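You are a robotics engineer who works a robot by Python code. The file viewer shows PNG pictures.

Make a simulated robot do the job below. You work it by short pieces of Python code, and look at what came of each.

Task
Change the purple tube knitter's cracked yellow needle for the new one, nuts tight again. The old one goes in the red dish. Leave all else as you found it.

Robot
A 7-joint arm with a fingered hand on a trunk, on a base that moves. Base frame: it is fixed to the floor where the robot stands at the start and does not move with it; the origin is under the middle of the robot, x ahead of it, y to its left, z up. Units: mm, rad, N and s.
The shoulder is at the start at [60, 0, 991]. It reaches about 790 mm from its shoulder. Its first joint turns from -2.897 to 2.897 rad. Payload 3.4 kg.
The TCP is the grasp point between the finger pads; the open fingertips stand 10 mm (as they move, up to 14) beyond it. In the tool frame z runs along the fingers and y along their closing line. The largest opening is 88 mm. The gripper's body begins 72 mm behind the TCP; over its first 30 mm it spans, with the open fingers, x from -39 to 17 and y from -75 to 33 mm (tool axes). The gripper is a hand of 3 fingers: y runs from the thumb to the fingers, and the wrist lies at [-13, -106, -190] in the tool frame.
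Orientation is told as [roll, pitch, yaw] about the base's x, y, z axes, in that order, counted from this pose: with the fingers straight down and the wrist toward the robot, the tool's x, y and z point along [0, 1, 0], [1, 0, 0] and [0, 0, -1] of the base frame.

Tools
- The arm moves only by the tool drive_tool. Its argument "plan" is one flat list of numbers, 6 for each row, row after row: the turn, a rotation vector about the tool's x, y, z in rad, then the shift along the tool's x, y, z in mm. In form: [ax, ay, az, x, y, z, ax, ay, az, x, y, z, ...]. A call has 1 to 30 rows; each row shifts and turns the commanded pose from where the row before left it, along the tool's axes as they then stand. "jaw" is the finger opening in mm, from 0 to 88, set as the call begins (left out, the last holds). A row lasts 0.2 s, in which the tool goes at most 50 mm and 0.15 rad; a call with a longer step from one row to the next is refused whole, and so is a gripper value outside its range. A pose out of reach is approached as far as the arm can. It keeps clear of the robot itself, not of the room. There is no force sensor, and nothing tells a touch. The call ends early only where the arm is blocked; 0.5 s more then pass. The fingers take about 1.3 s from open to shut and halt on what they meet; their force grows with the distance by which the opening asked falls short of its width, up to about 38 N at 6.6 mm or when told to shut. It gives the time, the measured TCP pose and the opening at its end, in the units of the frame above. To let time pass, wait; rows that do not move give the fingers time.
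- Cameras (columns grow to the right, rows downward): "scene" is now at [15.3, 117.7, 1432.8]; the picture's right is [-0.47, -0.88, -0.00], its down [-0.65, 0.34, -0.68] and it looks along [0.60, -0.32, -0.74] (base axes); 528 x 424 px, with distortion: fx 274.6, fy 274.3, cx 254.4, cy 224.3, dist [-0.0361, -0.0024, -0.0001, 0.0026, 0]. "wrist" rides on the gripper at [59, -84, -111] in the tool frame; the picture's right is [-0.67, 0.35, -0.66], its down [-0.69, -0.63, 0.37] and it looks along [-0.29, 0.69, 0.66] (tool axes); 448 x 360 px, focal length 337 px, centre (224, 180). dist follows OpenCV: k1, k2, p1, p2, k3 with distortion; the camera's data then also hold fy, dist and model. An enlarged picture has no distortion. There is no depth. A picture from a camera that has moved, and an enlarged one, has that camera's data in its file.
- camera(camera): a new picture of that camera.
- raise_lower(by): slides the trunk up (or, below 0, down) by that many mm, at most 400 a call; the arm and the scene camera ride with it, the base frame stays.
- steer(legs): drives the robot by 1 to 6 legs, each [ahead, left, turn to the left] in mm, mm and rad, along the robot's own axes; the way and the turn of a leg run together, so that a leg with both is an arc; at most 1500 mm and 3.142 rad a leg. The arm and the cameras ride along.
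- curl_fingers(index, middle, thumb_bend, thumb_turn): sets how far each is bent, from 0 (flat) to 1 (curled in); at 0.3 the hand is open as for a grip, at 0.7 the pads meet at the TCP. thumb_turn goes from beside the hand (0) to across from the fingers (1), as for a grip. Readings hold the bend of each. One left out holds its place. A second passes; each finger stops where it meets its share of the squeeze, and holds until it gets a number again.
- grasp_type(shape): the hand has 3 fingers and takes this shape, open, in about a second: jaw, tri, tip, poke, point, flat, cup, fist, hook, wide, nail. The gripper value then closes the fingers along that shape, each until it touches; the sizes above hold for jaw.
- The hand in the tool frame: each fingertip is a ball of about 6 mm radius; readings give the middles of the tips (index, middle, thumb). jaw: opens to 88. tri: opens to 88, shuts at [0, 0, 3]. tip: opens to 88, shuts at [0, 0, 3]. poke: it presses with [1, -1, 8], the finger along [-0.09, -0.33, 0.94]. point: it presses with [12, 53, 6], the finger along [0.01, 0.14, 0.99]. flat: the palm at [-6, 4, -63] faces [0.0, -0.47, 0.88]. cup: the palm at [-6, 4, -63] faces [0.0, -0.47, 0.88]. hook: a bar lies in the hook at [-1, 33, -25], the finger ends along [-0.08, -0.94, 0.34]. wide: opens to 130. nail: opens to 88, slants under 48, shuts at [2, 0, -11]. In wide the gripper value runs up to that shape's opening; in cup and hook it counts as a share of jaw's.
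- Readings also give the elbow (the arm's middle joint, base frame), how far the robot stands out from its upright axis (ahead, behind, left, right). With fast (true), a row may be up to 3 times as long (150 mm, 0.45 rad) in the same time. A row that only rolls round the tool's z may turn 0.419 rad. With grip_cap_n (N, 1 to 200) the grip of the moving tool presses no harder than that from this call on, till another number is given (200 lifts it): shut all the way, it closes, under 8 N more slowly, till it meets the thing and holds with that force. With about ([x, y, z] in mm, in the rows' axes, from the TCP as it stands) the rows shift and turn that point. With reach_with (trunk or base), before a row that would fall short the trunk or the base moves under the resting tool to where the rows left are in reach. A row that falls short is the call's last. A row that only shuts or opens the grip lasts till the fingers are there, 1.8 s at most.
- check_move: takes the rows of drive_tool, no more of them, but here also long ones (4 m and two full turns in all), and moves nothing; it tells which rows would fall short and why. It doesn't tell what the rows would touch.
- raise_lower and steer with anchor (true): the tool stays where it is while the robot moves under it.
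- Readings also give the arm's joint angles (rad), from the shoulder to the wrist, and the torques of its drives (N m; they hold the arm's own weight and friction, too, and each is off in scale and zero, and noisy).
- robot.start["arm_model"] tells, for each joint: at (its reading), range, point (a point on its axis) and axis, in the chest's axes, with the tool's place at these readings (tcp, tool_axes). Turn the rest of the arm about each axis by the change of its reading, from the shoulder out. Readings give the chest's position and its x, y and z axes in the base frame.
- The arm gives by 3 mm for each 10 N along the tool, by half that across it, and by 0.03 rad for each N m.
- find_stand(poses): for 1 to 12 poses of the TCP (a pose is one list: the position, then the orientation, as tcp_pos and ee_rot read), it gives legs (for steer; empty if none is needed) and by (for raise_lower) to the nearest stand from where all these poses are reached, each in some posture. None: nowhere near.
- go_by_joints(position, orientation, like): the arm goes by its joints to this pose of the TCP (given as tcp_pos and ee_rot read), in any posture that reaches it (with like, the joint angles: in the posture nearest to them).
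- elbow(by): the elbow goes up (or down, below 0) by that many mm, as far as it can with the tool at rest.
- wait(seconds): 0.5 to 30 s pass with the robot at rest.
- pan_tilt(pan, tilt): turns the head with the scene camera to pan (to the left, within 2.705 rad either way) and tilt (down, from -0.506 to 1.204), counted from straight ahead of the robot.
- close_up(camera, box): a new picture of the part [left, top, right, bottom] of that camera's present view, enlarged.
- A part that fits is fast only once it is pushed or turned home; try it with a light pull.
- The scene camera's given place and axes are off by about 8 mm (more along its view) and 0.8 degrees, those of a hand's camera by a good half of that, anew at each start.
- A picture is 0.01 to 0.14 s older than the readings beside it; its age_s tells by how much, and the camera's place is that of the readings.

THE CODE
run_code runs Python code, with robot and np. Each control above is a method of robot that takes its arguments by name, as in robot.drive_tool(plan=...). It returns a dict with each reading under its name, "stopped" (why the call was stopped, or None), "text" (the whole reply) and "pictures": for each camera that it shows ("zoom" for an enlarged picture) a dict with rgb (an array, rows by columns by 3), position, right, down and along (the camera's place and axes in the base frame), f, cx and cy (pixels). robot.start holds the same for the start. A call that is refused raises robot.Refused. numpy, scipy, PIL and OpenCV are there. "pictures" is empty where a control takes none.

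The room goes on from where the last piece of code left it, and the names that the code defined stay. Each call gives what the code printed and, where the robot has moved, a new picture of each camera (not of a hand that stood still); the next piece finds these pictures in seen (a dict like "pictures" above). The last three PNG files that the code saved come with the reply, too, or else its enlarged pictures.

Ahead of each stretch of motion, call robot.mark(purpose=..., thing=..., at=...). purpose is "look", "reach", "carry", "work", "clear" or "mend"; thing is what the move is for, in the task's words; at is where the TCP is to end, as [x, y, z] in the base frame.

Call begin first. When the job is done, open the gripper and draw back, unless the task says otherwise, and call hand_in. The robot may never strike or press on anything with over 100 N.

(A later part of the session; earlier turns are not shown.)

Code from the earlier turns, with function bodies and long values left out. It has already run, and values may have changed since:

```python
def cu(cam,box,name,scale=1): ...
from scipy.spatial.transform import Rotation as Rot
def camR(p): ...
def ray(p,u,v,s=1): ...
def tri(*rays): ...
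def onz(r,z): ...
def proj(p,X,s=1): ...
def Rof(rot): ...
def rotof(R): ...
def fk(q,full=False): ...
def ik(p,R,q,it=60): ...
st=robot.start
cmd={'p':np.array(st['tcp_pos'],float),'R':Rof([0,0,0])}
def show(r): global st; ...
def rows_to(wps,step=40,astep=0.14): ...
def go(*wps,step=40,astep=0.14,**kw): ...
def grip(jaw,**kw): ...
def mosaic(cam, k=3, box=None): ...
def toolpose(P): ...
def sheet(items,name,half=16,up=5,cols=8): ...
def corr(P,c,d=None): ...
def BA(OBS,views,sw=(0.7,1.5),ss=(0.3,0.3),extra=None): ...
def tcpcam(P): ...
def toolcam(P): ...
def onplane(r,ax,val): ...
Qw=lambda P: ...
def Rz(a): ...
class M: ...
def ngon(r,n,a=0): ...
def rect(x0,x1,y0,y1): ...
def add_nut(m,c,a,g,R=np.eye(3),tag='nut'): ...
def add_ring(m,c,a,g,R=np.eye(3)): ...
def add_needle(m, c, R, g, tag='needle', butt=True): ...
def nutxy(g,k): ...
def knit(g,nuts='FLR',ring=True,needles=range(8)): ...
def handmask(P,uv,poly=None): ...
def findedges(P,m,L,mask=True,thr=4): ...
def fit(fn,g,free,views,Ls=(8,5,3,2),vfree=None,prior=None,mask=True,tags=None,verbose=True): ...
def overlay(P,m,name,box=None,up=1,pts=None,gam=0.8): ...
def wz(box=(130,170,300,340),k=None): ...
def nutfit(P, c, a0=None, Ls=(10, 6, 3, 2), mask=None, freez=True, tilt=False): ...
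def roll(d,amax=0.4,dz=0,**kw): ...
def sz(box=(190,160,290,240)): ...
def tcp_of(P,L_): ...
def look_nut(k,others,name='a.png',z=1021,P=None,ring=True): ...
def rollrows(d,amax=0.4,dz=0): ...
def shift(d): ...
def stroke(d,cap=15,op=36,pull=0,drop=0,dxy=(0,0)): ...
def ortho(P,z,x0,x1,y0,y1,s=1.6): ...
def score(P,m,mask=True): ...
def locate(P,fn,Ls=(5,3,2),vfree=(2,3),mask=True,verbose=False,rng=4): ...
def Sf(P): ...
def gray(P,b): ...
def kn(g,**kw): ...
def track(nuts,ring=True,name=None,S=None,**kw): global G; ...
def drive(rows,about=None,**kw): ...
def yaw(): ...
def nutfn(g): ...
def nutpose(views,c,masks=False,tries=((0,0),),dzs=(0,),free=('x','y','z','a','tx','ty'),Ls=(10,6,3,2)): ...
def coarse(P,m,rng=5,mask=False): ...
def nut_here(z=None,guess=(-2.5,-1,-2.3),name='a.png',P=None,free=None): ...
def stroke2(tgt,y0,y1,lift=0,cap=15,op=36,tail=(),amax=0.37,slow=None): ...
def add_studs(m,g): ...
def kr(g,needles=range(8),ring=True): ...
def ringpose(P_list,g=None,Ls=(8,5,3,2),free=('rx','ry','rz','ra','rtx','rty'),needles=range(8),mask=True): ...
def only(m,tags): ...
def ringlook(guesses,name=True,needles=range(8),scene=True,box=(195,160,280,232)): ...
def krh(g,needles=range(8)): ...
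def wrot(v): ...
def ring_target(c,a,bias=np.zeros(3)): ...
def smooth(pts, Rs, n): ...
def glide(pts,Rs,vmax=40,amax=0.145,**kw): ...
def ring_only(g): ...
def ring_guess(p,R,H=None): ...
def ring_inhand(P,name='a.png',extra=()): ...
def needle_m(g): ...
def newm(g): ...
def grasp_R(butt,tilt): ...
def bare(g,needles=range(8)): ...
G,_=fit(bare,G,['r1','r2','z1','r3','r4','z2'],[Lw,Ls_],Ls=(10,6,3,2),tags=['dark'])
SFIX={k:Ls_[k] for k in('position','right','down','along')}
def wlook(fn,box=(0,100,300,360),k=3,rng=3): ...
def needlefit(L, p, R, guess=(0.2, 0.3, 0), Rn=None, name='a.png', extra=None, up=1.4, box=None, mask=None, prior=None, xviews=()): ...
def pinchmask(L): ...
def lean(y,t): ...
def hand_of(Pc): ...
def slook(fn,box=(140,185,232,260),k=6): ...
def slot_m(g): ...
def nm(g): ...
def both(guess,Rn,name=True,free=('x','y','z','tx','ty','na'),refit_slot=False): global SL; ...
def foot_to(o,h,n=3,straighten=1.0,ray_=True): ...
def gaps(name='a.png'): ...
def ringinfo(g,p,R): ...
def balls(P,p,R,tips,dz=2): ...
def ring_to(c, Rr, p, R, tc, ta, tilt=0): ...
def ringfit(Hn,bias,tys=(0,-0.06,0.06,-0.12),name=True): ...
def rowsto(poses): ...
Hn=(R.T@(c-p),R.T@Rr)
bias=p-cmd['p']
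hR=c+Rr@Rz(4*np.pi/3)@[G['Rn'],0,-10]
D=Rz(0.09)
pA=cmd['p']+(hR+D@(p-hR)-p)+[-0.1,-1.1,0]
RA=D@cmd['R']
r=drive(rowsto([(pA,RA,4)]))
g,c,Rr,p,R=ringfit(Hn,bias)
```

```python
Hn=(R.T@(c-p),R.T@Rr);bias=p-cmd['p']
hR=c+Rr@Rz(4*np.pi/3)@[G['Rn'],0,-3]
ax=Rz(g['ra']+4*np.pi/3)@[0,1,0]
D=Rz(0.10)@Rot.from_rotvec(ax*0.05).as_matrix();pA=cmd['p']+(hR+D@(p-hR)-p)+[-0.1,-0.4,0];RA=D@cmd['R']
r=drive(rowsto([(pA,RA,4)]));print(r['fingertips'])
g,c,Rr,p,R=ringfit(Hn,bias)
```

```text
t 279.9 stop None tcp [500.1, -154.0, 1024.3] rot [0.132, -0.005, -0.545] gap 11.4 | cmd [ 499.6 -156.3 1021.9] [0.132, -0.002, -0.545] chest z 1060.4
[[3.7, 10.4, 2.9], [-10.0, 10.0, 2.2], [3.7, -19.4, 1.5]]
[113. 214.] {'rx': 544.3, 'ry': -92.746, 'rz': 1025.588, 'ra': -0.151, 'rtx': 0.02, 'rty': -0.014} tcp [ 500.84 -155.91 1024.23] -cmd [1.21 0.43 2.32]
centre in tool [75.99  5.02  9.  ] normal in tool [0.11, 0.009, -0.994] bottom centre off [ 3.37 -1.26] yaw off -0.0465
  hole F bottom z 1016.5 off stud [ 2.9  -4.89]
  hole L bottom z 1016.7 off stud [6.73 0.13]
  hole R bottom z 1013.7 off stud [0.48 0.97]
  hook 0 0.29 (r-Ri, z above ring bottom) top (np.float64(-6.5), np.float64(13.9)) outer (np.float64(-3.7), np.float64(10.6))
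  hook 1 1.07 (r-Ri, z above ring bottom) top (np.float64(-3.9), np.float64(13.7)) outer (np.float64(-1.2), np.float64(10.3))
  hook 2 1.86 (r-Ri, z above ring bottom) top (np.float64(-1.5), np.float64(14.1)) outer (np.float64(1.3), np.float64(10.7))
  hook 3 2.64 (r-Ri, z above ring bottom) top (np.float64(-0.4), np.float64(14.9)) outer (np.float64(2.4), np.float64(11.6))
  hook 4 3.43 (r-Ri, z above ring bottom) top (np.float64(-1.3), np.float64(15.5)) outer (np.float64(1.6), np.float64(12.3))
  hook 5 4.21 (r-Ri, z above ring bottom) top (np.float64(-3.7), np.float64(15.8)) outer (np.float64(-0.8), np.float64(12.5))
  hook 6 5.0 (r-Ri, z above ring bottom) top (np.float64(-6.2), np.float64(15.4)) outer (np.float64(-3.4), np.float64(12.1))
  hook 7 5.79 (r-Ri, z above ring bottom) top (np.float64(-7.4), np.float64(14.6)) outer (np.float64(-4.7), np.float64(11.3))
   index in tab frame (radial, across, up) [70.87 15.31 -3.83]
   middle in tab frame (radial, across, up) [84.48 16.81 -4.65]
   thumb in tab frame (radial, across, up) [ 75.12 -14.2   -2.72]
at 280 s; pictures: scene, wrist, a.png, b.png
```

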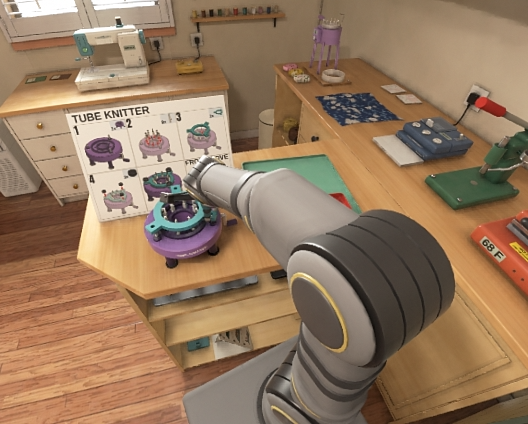

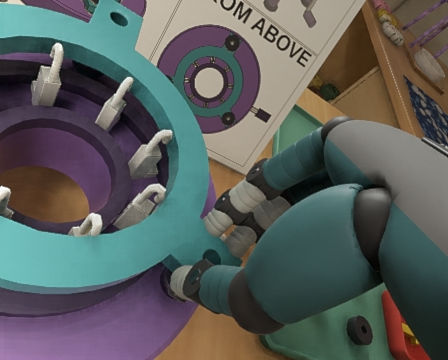

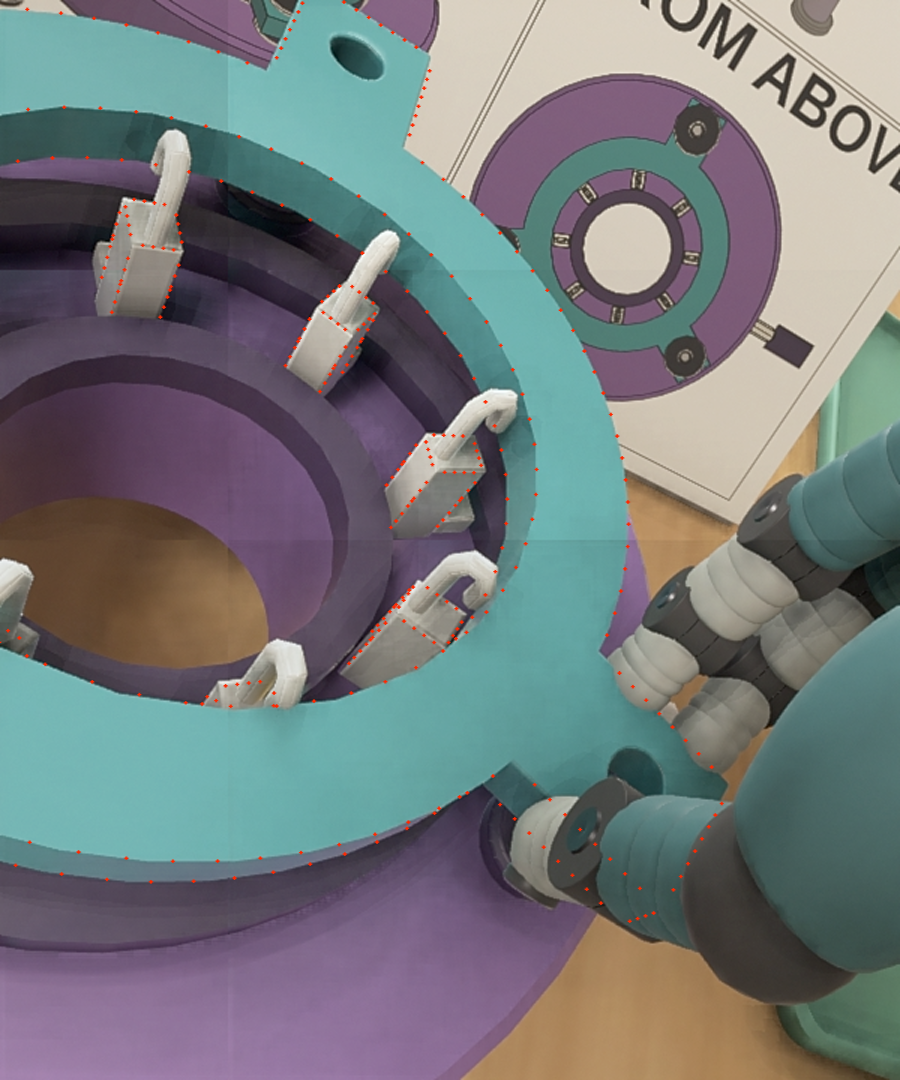

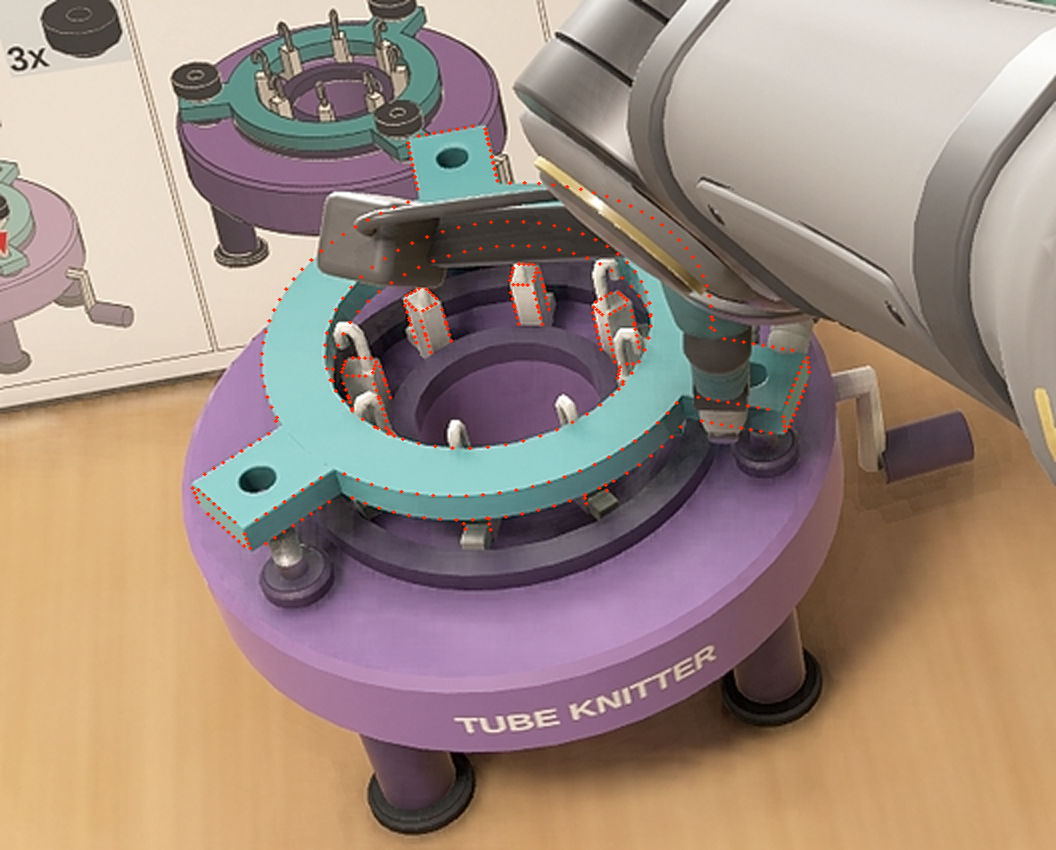

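```python
Hn=(R.T@(c-p),R.T@Rr);bias=p-cmd['p']
hR=c+Rr@Rz(4*np.pi/3)@[G['Rn'],0,-3]
D=Rz(0.11);pA=cmd['p']+(hR+D@(p-hR)-p)+[-0.4,0,0];RA=D@cmd['R']
r=drive(rowsto([(pA,RA,4)]));print(r['fingertips'])
g,c,Rr,p,R=ringfit(Hn,bias)
```

```text
t 281.1 stop None tcp [500.6, -154.0, 1024.5] rot [0.129, -0.007, -0.441] gap 11.2 | cmd [ 499.4 -155.7 1021.9] [0.132, -0.002, -0.435] chest z 1060.4
[[3.7, 10.4, 2.9], [-10.7, 9.2, 2.3], [3.7, -19.4, 1.5]]
[103. 219.] {'rx': 541.558, 'ry': -90.275, 'rz': 1019.923, 'ra': -0.105, 'rtx': -0.022, 'rty': 0.031} tcp [ 500.39 -154.57 1024.09] -cmd [0.97 1.16 2.17]
centre in tool [74.51  9.79 14.11] normal in tool [0.164, 0.028, -0.986] bottom centre off [0.17 0.79] yaw off -0.0005
  hole F bottom z 1007.7 off stud [0.13 0.72]
  hole L bottom z 1009.3 off stud [0.2 0.8]
  hole R bottom z 1012.8 off stud [0.18 0.84]
  hook 0 0.29 (r-Ri, z above ring bottom) top (np.float64(-5.1), np.float64(21.9)) outer (np.float64(-2.2), np.float64(18.7))
  hook 1 1.07 (r-Ri, z above ring bottom) top (np.float64(-5.4), np.float64(21.8)) outer (np.float64(-2.5), np.float64(18.6))
  hook 2 1.86 (r-Ri, z above ring bottom) top (np.float64(-4.9), np.float64(20.9)) outer (np.float64(-2.0), np.float64(17.6))
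  hook 3 2.64 (r-Ri, z above ring bottom) top (np.float64(-3.8), np.float64(19.6)) outer (np.float64(-1.1), np.float64(16.3))
  hook 4 3.43 (r-Ri, z above ring bottom) top (np.float64(-2.8), np.float64(18.8)) outer (np.float64(-0.1), np.float64(15.4))
  hook 5 4.21 (r-Ri, z above ring bottom) top (np.float64(-2.5), np.float64(18.9)) outer (np.float64(0.2), np.float64(15.5))
  hook 6 5.0 (r-Ri, z above ring bottom) top (np.float64(-3.0), np.float64(19.8)) outer (np.float64(-0.2), np.float64(16.5))
  hook 7 5.79 (r-Ri, z above ring bottom) top (np.float64(-4.0), np.float64(21.0)) outer (np.float64(-1.2), np.float64(17.8))
   index in tab frame (radial, across, up) [69.97 14.   -2.49]
   middle in tab frame (radial, across, up) [84.24 15.55 -4.28]
   thumb in tab frame (radial, across, up) [ 75.77 -15.26  -1.95]
at 281 s; pictures: scene, wrist, a.png, b.png
```

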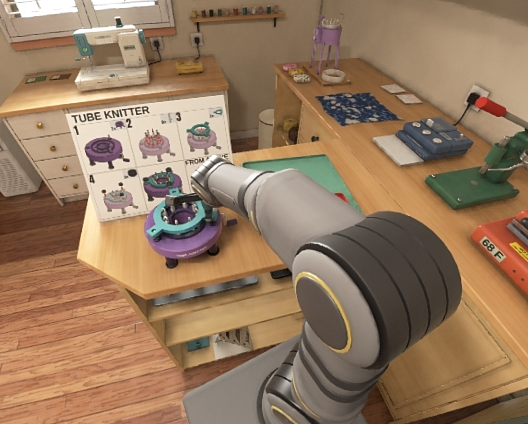

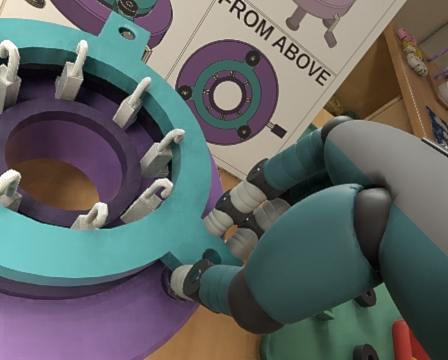

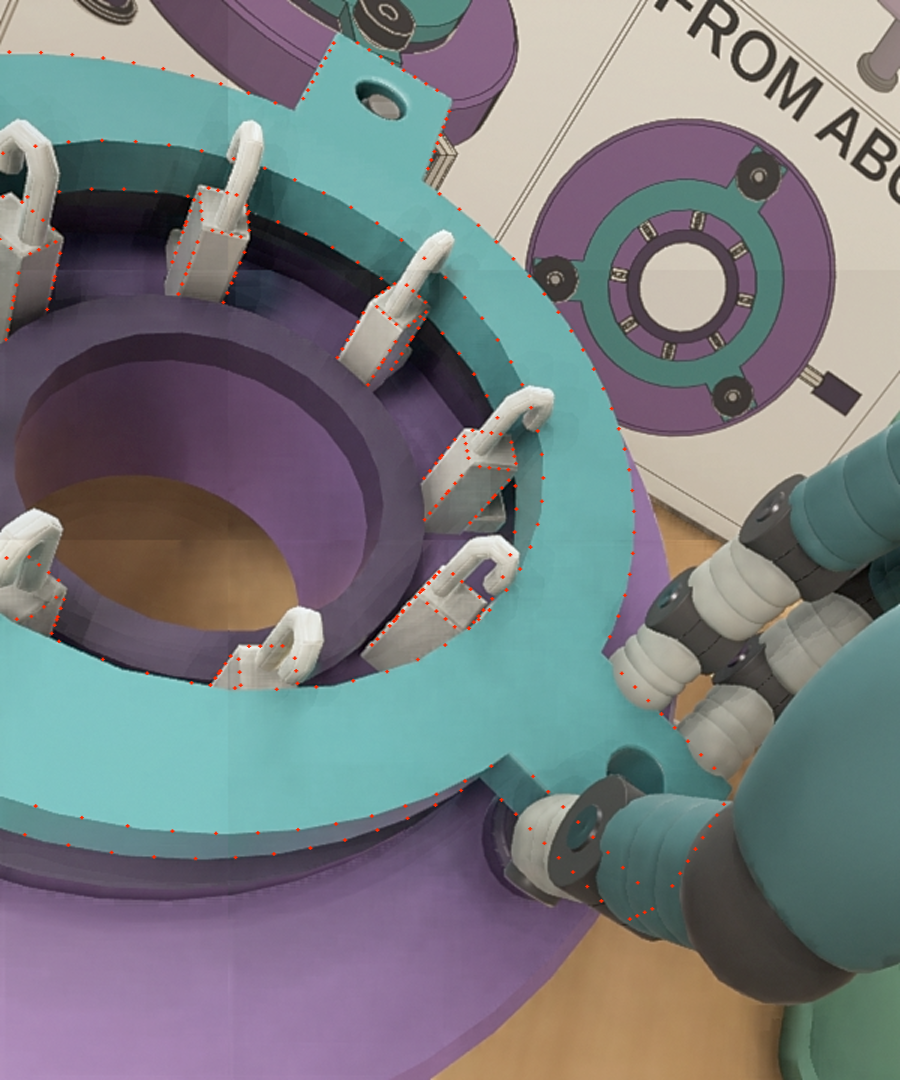

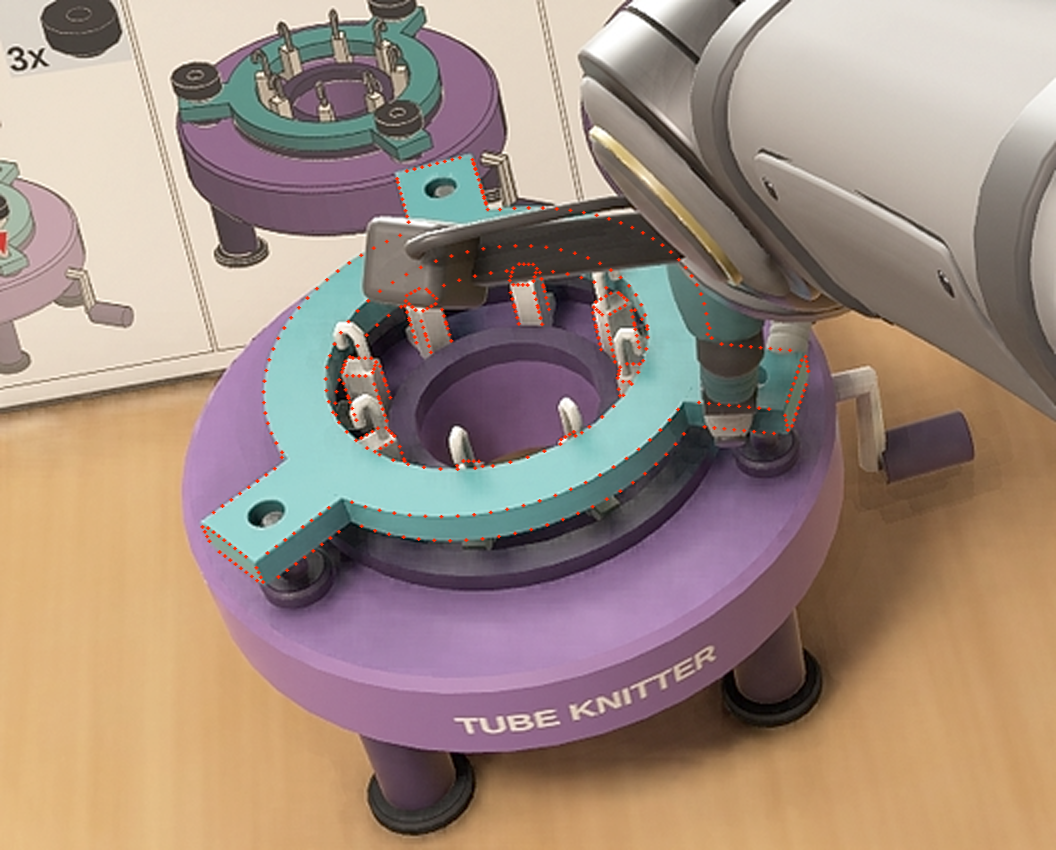

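```python
Hn=(R.T@(c-p),R.T@Rr);bias=p-cmd['p']
hR=c+Rr@Rz(4*np.pi/3)@[G['Rn'],0,-3];ax=Rz(g['ra']+4*np.pi/3)@[0,1,0]
D1=Rz(-0.07)@Rot.from_rotvec(-ax*0.02).as_matrix();D2=Rz(-0.12)@Rot.from_rotvec(-ax*0.07).as_matrix()
pA=cmd['p']+(hR+D1@(p-hR)-p)+[-0.2,-0.7,-4];pB=cmd['p']+(hR+D2@(p-hR)-p)+[-0.2,-0.7,-17.6]
r=drive(rowsto([(pA,D1@cmd['R'],2),(pB,D2@cmd['R'],4)]));print(r['fingertips'])
Dg=Rot.from_rotvec([0,0.1,-0.11]).as_matrix()
c_=np.array([G['cx'],G['cy'],1005.4]);p_=cmd['p']+bias
Hn=(cmd['R'].T@(c_-p_),cmd['R'].T@Rz(G['a']))
g,c,Rr,p,R=ringfit(Hn,bias,tys=(0,0.05,0.1))
```

```text
t 282.8 stop None tcp [500.5, -156.1, 1006.3] rot [0.061, 0.007, -0.56] gap 11.6 | cmd [ 499.3 -156.8 1004.1] [0.063, 0.011, -0.555] chest z 1060.4
[[3.7, 10.4, 2.9], [-6.1, 11.1, 3.0], [0.2, -18.3, 1.4]]
[ 92. 219.] {'rx': 540.862, 'ry': -91.325, 'rz': 1009.835, 'ra': -0.096, 'rtx': 0.052, 'rty': -0.027} tcp [ 499.63 -155.58 1007.2 ] -cmd [0.35 1.22 3.05]
centre in tool [76.36  0.69  2.  ] normal in tool [0.002, -0.002, -1.0] bottom centre off [0.06 0.48] yaw off 0.0085
  hole F bottom z 1001.6 off stud [0.11 1.1 ]
  hole L bottom z 1002.7 off stud [-0.59  0.13]
  hole R bottom z 995.3 off stud [0.67 0.21]
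  hook 0 0.29 (r-Ri, z above ring bottom) top (np.float64(-2.9), np.float64(28.7)) outer (np.float64(-0.2), np.float64(25.3))
  hook 1 1.07 (r-Ri, z above ring bottom) top (np.float64(-2.7), np.float64(27.9)) outer (np.float64(-0.1), np.float64(24.5))
  hook 2 1.86 (r-Ri, z above ring bottom) top (np.float64(-3.1), np.float64(28.6)) outer (np.float64(-0.5), np.float64(25.2))
  hook 3 2.64 (r-Ri, z above ring bottom) top (np.float64(-4.1), np.float64(30.4)) outer (np.float64(-1.3), np.float64(27.1))
  hook 4 3.43 (r-Ri, z above ring bottom) top (np.float64(-5.0), np.float64(32.1)) outer (np.float64(-2.1), np.float64(29.0))
  hook 5 4.21 (r-Ri, z above ring bottom) top (np.float64(-5.3), np.float64(32.9)) outer (np.float64(-2.4), np.float64(29.8))
  hook 6 5.0 (r-Ri, z above ring bottom) top (np.float64(-4.8), np.float64(32.2)) outer (np.float64(-1.9), np.float64(29.0))
  hook 7 5.79 (r-Ri, z above ring bottom) top (np.float64(-3.8), np.float64(30.5)) outer (np.float64(-1.0), np.float64(27.2))
   index in tab frame (radial, across, up) [71.97 13.94 -3.07]
   middle in tab frame (radial, across, up) [81.71 15.21 -3.19]
   thumb in tab frame (radial, across, up) [ 77.14 -14.5   -1.52]
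at 283 s; pictures: scene, wrist, a.png, b.png
```

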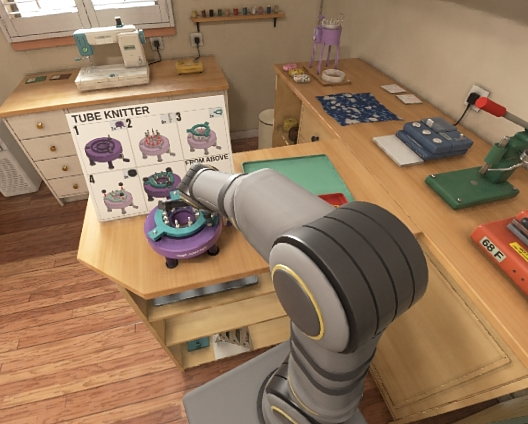

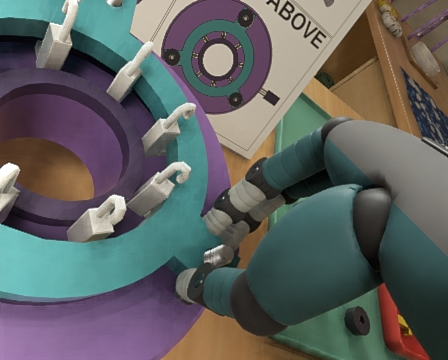

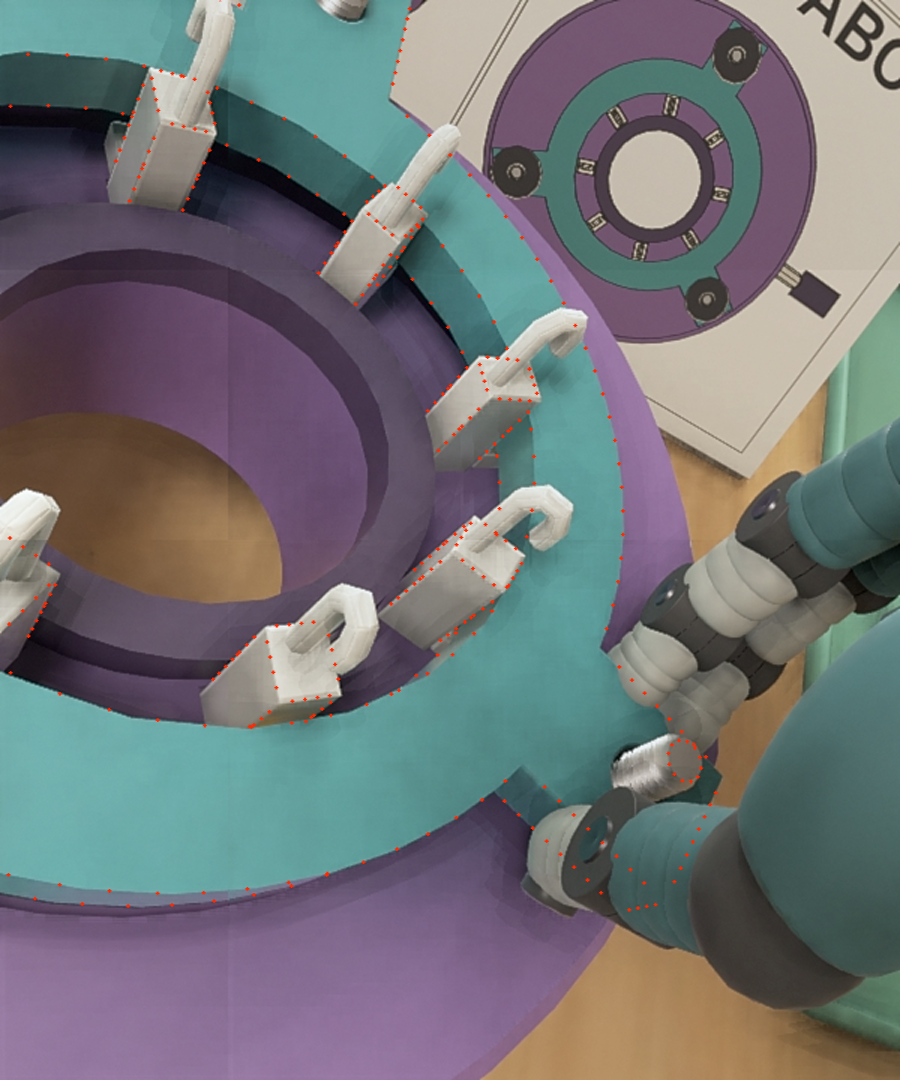

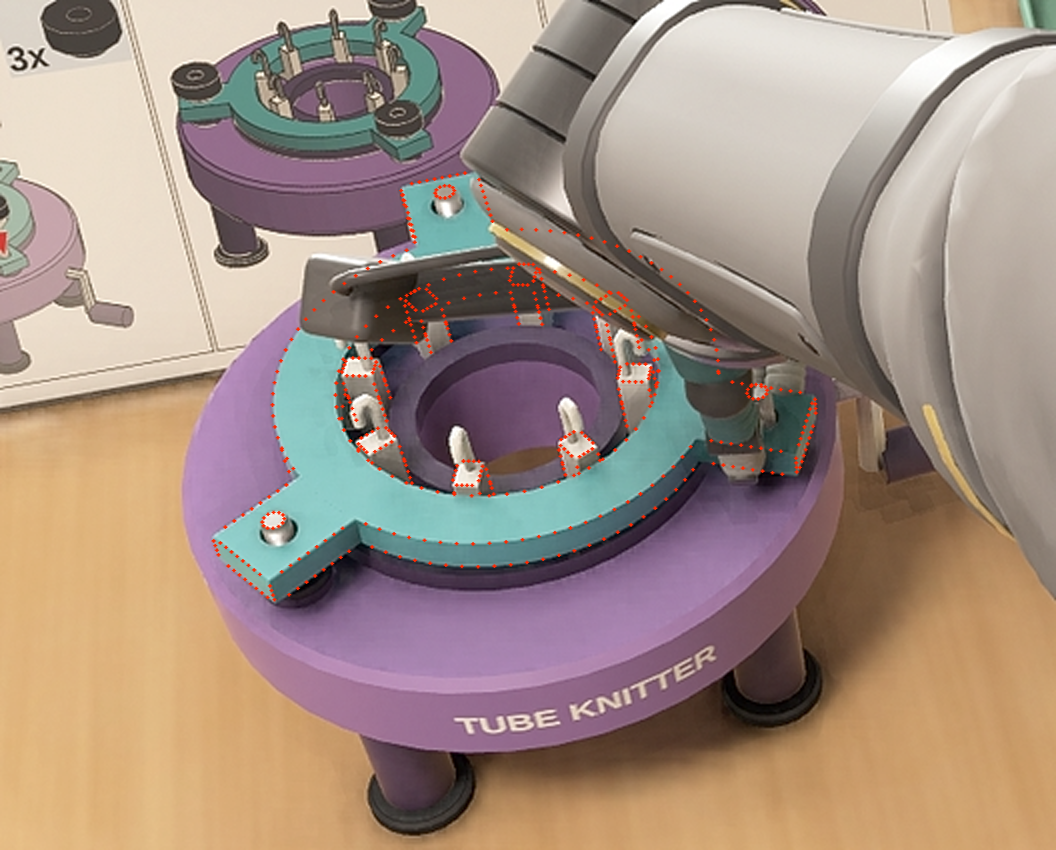

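```python
r=drive([np.r_[0,-0.031,0,0,0,0]]*2,about=[0,0,3])
robot.mark(purpose='clear',thing='ring',at=[500,-156,1045])
r=grip(38)
c_=np.array([G['cx'],G['cy'],1005.4]);p_=cmd['p']+bias
Hn=(cmd['R'].T@(c_-p_),cmd['R'].T@Rz(G['a']))
g,c,Rr,p,R=ringfit(Hn,bias,tys=(0,0.05))
```

```text
t 284.0 stop None tcp [501.0, -156.3, 1006.4] rot [0.001, 0.005, -0.557] gap 11.6 | cmd [ 499.4 -156.6 1004.2] [0.001, 0.011, -0.555] chest z 1060.4
t 285.6 stop None tcp [500.0, -155.9, 1006.1] rot [0.001, 0.005, -0.557] gap 38.8 | cmd [ 499.4 -156.6 1004.2] [0.001, 0.011, -0.555] chest z 1060.4
[ 98. 205.] {'rx': 541.586, 'ry': -91.342, 'rz': 1004.948, 'ra': -0.095, 'rtx': 0.003, 'rty': -0.003} tcp [ 500.71 -155.65 1007.19] -cmd [1.33 1.   3.04]
centre in tool [76.2   0.7   2.11] normal in tool [-0.006, -0.007, -1.0] bottom centre off [ 0.54 -0.03] yaw off 0.01
  hole F bottom z 995.2 off stud [0.62 0.75]
  hole L bottom z 995.1 off stud [-0.17 -0.35]
  hole R bottom z 994.6 off stud [ 1.18 -0.48]
  hook 0 0.29 (r-Ri, z above ring bottom) top (np.float64(-4.3), np.float64(35.2)) outer (np.float64(-1.5), np.float64(31.9))
  hook 1 1.07 (r-Ri, z above ring bottom) top (np.float64(-4.0), np.float64(35.2)) outer (np.float64(-1.2), np.float64(31.9))
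  hook 2 1.86 (r-Ri, z above ring bottom) top (np.float64(-3.7), np.float64(35.3)) outer (np.float64(-0.9), np.float64(32.0))
  hook 3 2.64 (r-Ri, z above ring bottom) top (np.float64(-3.5), np.float64(35.4)) outer (np.float64(-0.7), np.float64(32.1))
  hook 4 3.43 (r-Ri, z above ring bottom) top (np.float64(-3.5), np.float64(35.5)) outer (np.float64(-0.7), np.float64(32.2))
  hook 5 4.21 (r-Ri, z above ring bottom) top (np.float64(-3.8), np.float64(35.5)) outer (np.float64(-1.0), np.float64(32.2))
  hook 6 5.0 (r-Ri, z above ring bottom) top (np.float64(-4.2), np.float64(35.4)) outer (np.float64(-1.4), np.float64(32.1))
  hook 7 5.79 (r-Ri, z above ring bottom) top (np.float64(-4.4), np.float64(35.3)) outer (np.float64(-1.6), np.float64(32.0))
   index in tab frame (radial, across, up) [69.1  28.67 -3.56]
   middle in tab frame (radial, across, up) [83.71 28.77 -2.07]
   thumb in tab frame (radial, across, up) [ 77.59 -21.79  -1.47]
at 286 s; pictures: scene, wrist, a.png, b.png
```

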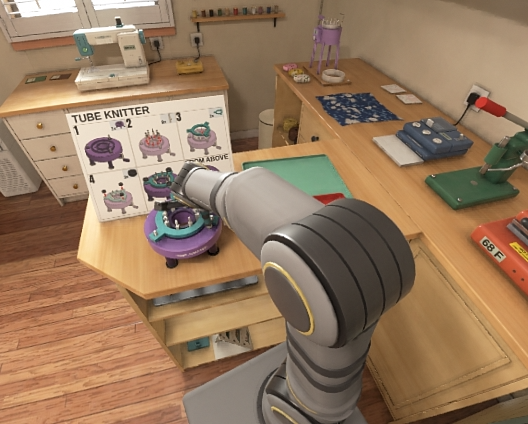

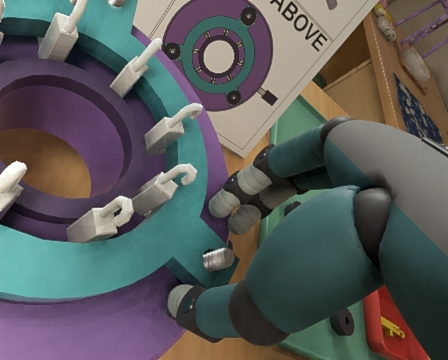

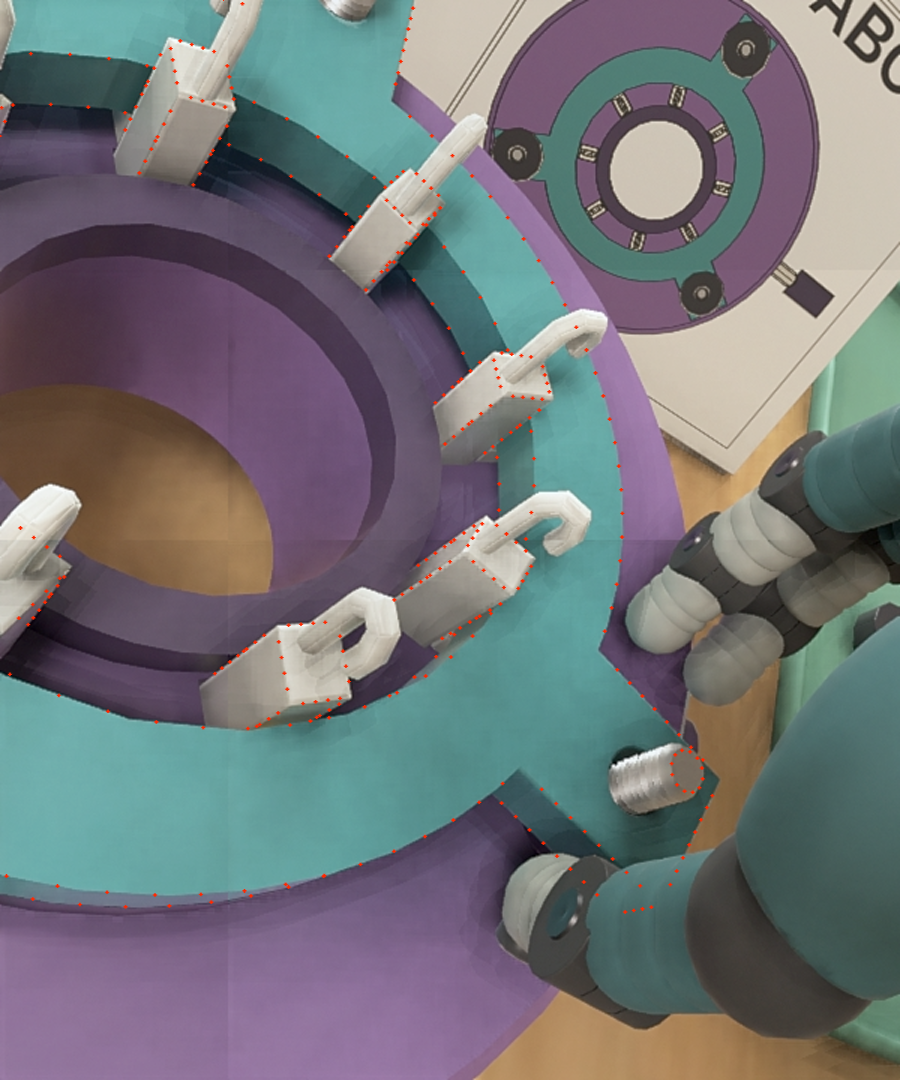

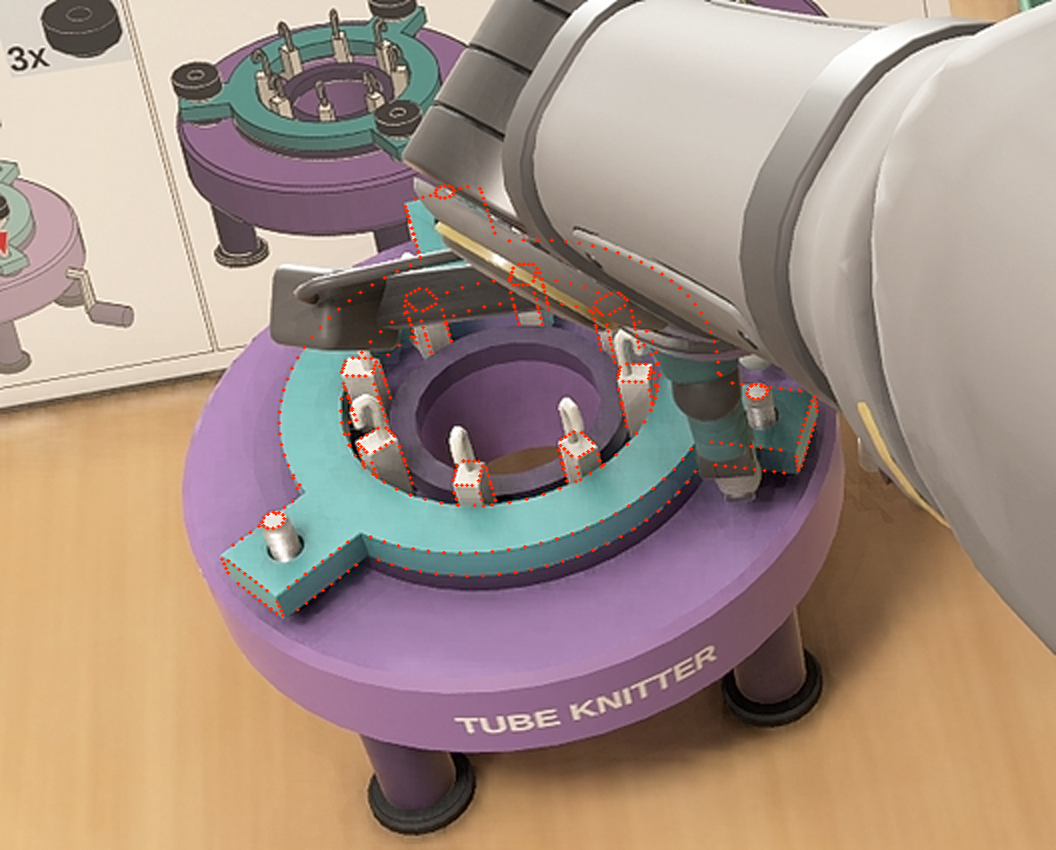

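```python
print(st['joint angles'],st['elbow'],st["joints allow a turn about the tool's z of"])
def chk(wps):
    rows=[];p=cmd['p'].copy();R=cmd['R'].copy()
    for q,y in wps:
        R1=Rof([0,0,y]);rows.append(np.r_[Rot.from_matrix(R.T@R1).as_rotvec(),R.T@(np.array(q)-p)]);p=np.array(q,float);R=R1
    return robot.check_move(plan=[float(x) for r_ in rows for x in r_])['text']
up=cmd['p']+[0,0,50]
for k,(y0,y1),npos in (('F',(0.92,-1.58),(583.7,-350.7)),('L',(1.77,-0.25),(542.1,-422.7)),('R',(0.27,-1.93),(477.1,-401.3))):
    s=nutxy(G,k);print(k,chk([(up,-0.55),((*npos,960),-0.3),((*npos,914),-0.3),((*npos,1050),-0.3),((*s,1050),y0),((*s,1018),y0),((*s,1018),(y0+y1)/2),((*s,1018),y1),((*s,1018),(y0+y1)/2),((*s,1018),y0)]))
```

```text
[-0.447, 0.024, -0.337, 2.063, -0.658, 0.635, 1.122] [118.5, -143.6, 1322.5] [2.269, -0.349]
F every row is in reach
fingertips at the last pose, as now bent (base frame): [[631.0, -76.0, 1016.0], [642.0, -84.0, 1017.0], [604.0, -119.0, 1018.0]]
L every row is in reach
fingertips at the last pose, as now bent (base frame): [[500.0, 5.0, 1016.0], [514.0, 8.0, 1017.0], [515.0, -44.0, 1018.0]]
R every row is in reach
fingertips at the last pose, as now bent (base frame): [[518.0, -142.0, 1016.0], [522.0, -156.0, 1017.0], [470.0, -160.0, 1018.0]]
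at 286 s; pictures: scene, wrist
```

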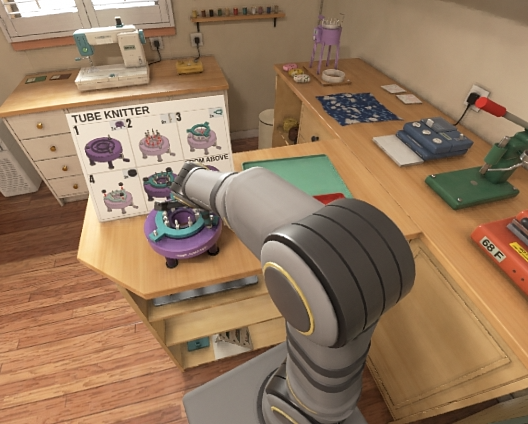

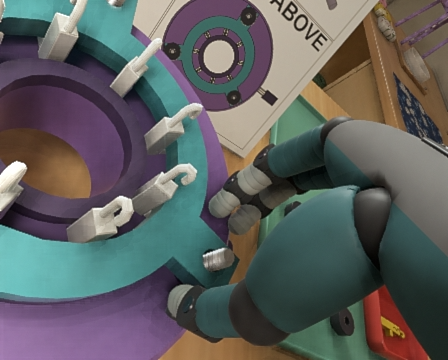

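```python
NUT=dict(R=np.array([477.1,-401.3]),F=np.array([583.7,-350.7]),L=np.array([542.1,-422.7]))
B0=np.array([1.0,1.0,3.0]);NT=np.array([-2.2,-0.8,0])
def over_nut(k,y,z): return np.r_[NUT[k],z]-Rof([0,0,y])@NT-B0
yp=-0.1;tg=over_nut('F',yp,938)
robot.mark(purpose='reach',thing='nut',at=[float(x) for x in over_nut('F',yp,918)+B0])
p0=cmd['p'].copy()
r=glide([p0+[0,-1,28],p0+[14,-45,44],tg+[-14,38,62],tg],[-0.555,-0.47,-0.17,yp],vmax=42)
def tray_nut(k,name='a.png'):
    P=Qw(mosaic('wrist',3,(120,150,300,330)));p,R=hand_of(P);c=np.r_[NUT[k],920.2]
    d=coarse(P,nutfn(dict(x=c[0],y=c[1],z=c[2],a=0,tx=0,ty=0)),rng=7);c=onz((P['position'],c+d-P['position']),920.2)
    g=nutpose([P],c,free=('x','y','a'));g2=nutpose([P],[g['x'],g['y'],g['z']],free=('x','y','z','a'))
    c=np.array([g['x'],g['y'],g['z']]);print('  tcp',p,'-cmd',p-cmd['p'],'nut in tool',R.T@(c-p))
    if name: overlay(P,nutfn(g),name,up=1.5)
    return c,g,p,R
cn,gn,p,R=tray_nut('F')
```

```text
t 288.1 stop None tcp [584.4, -350.4, 940.1] rot [0.0, -0.001, -0.105] gap 38.8 | cmd [ 583.7 -349.6  935. ] [0.0, 0.0, -0.1] chest z 1060.4
 nut {'x': 584.573, 'y': -351.249, 'z': 920.2, 'a': 0.192, 'tx': 0.0, 'ty': 0.0} score 43
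 nut {'x': 584.286, 'y': -350.984, 'z': 920.726, 'a': 0.184, 'tx': 0.0, 'ty': 0.0} score 46
  tcp [ 584.23 -350.04  941.9 ] -cmd [ 0.51 -0.45  6.9 ] nut in tool [-1.17  0.42 21.7 ]
at 288 s; pictures: scene, wrist, a.png
```

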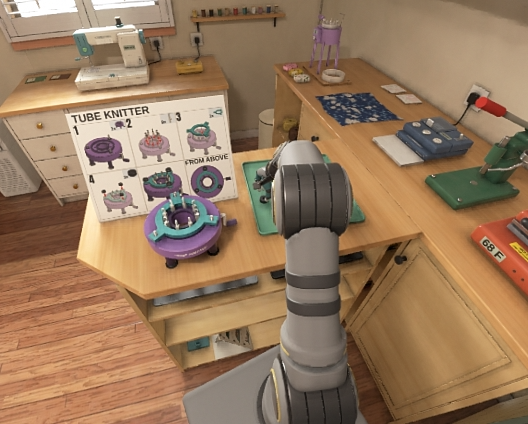

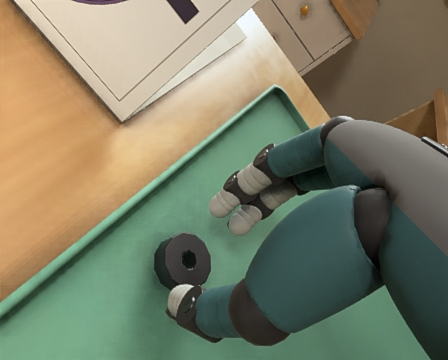

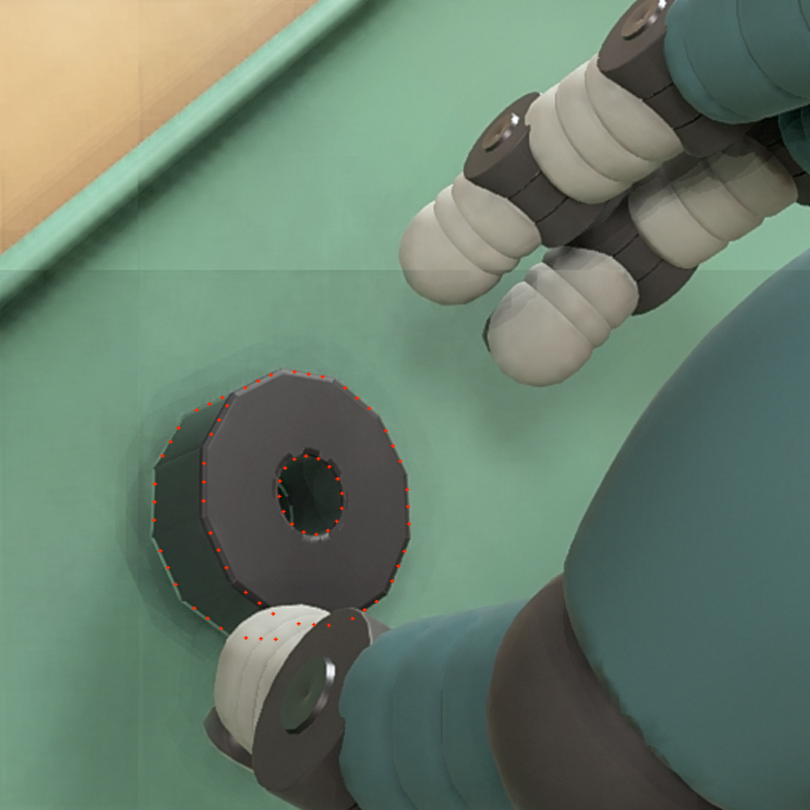

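```python
t=R.T@(cn-p);d=R@(t-np.array([-2.2,-0.8,-1.8]));print(d)
r=drive([shift(d*[1,1,0.45]),shift(d*[0,0,0.38]),shift(d*[0,0,0.17])])
robot.mark(purpose='carry',thing='nut',at=[float(x) for x in np.r_[nutxy(G,'F'),1022]])
r=grip(0,grip_cap_n=15);print(r['fingertips'])
gn,t=nut_here(guess=(-2.2,-0.8,-1.8),free=('x','y','z','a','tx','ty'))
```

```text
[  1.38   0.89 -23.5 ]
t 289.2 stop None tcp [585.5, -347.9, 914.7] rot [0.002, -0.001, -0.105] gap 38.8 | cmd [ 585.1 -348.7  911.5] [0.0, 0.0, -0.1] chest z 1060.4
t 290.6 stop None tcp [585.3, -348.0, 914.6] rot [0.0, -0.001, -0.105] gap 20.6 | cmd [ 585.1 -348.7  911.5] [0.0, 0.0, -0.1] chest z 1060.4
[[5.6, 13.0, 2.7], [-8.9, 15.5, 3.4], [0.0, -17.7, 1.3]]
 nut {'x': 583.408, 'y': -351.116, 'z': 919.963, 'a': 0.116, 'tx': 0.017, 'ty': 0.004} score 34
  tcp [ 585.41 -348.73  915.83] nut in tool [-2.58 -1.73 -4.14]
at 291 s; pictures: scene, wrist, a.png
```

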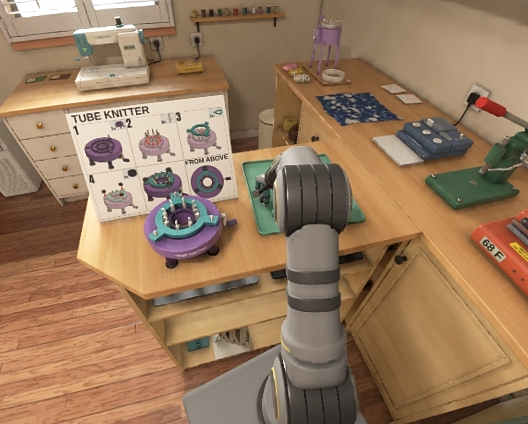

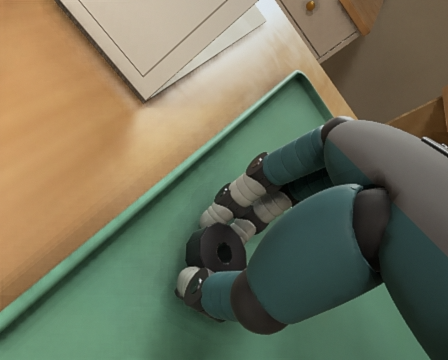

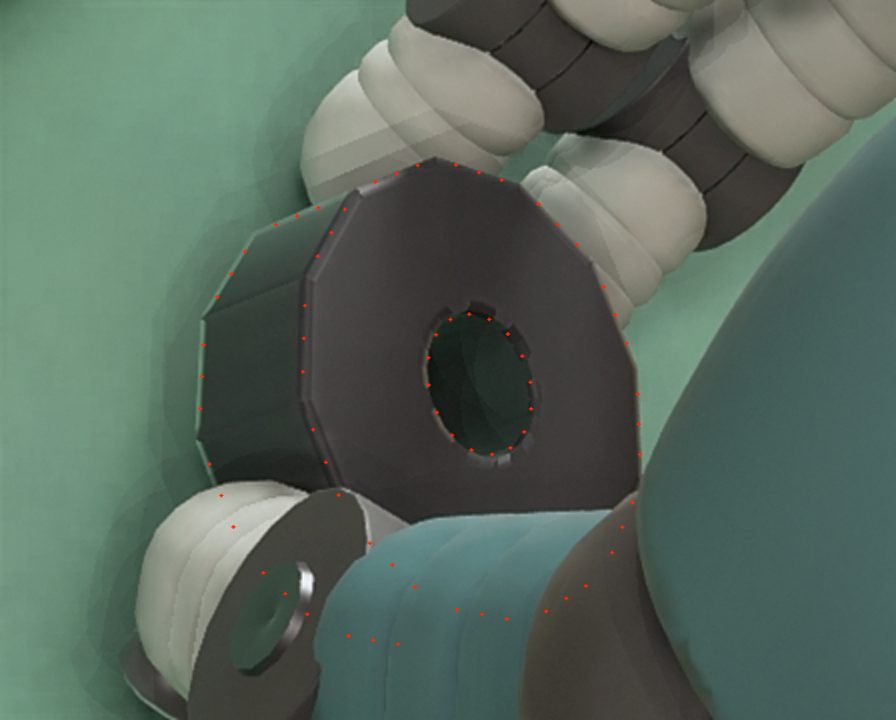

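```python
NIH=t.copy();y0=0.9
def over_stud(k,y,ztop,nih,b=B0): return np.r_[nutxy(G,k),ztop]-Rof([0,0,y])@nih-b
tg=over_stud('F',y0,1037.5,NIH);p0=cmd['p'].copy()
r=glide([p0+[0,1,30],p0+[10,55,110],tg+[-4,-45,16],tg],[-0.1,0.2,0.75,y0],vmax=42)
print(r['fingertips'])
RO=dict(rx=541.586,ry=-91.342,rz=1005.2,ra=-0.095)   # seated ring, relative to G below
def ringrel(): return dict(dx=RO['rx']-G['cx'],dy=RO['ry']-G['cy'],da=RO['ra']-G['a'])
RR=ringrel()
def full(g,nuts='',zs=None):
    h=dict(g);h.update(rx=g['cx']+RR['dx'],ry=g['cy']+RR['dy'],rz=1005.2,ra=g['a']+RR['da'],rtx=0,rty=0)
    m=kr(h)
    for k in nuts: add_nut(m,np.r_[nutxy(g,k),(zs or {}).get(k,1020.2)],g['a'+k],g,tag='nut'+k)
    return m
def held(k,nuts='',guess=None,name='a.png'):
    P=mosaic('wrist',2);guess=NIH if guess is None else guess
    def fn():
        m=full(G,nuts);p_,R_=hand_of(Qw(P));m.S+=nutfn(dict(zip('xyz',p_+R_@guess),a=0,tx=0,ty=0)).S;return m
    Lw=locate(P,fn,Ls=(8,5,3,2),rng=3);p,R=hand_of(Lw)
    Zw=wz((165,200,275,300));Zw.update({q:Lw[q] for q in SFIX})
    c=p+R@guess;d=coarse(Zw,nutfn(dict(x=c[0],y=c[1],z=c[2],a=0,tx=0,ty=0)),rng=3);c=c+d
    g=nutpose([Zw],c,tries=((0,0),(0.08,0),(-0.08,0),(0,0.08),(0,-0.08)));c=np.array([g['x'],g['y'],g['z']]);n=Rot.from_rotvec([g['tx'],g['ty'],0]).as_matrix()[:,2]
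    b=c-15*n;print('  score',round(score(Lw,fn())),'tcp',p,'-cmd',p-cmd['p'],'rot',(rotof(R)*1000).round(0),'\n  nut in tool',R.T@(c-p),'top off stud',c[:2]-nutxy(G,k),'bottom off',b[:2]-nutxy(G,k),'bottom z',round(b[2],1))
    if name:
        m=fn();m.E+=nutfn(g).E;m.tag+=nutfn(g).tag;overlay(Lw,m,name,up=1.3);m=nutfn(g);add_studs(m,G);overlay(Zw,m,'b.png',up=2)
    return dict(g=g,c=c,n=n,b=b,p=p,R=R,Lw=Lw,Zw=Zw)
o=held('F')
```

```text
t 293.4 stop None tcp [617.8, -96.7, 1031.7] rot [-0.006, -0.002, 0.896] gap 18.5 | cmd [ 617.1  -97.5 1030.4] [0.0, 0.0, 0.9] chest z 1060.4
[[5.6, 13.0, 2.7], [-8.8, 13.7, 4.1], [0.0, -17.7, 1.3]]
 nut {'x': 619.873, 'y': -100.85, 'z': 1038.417, 'a': 0.592, 'tx': 0.014, 'ty': 0.074} score 31
  score 137 tcp [ 620.21  -96.75 1032.67] -cmd [3.12 0.79 2.31] rot [-12.   2. 896.] 
  nut in tool [-2.37 -3.42 -5.71] top off stud [ 0.84 -1.36] bottom off [-0.27 -1.15] bottom z 1023.5
at 293 s; pictures: scene, wrist, a.png, b.png
```

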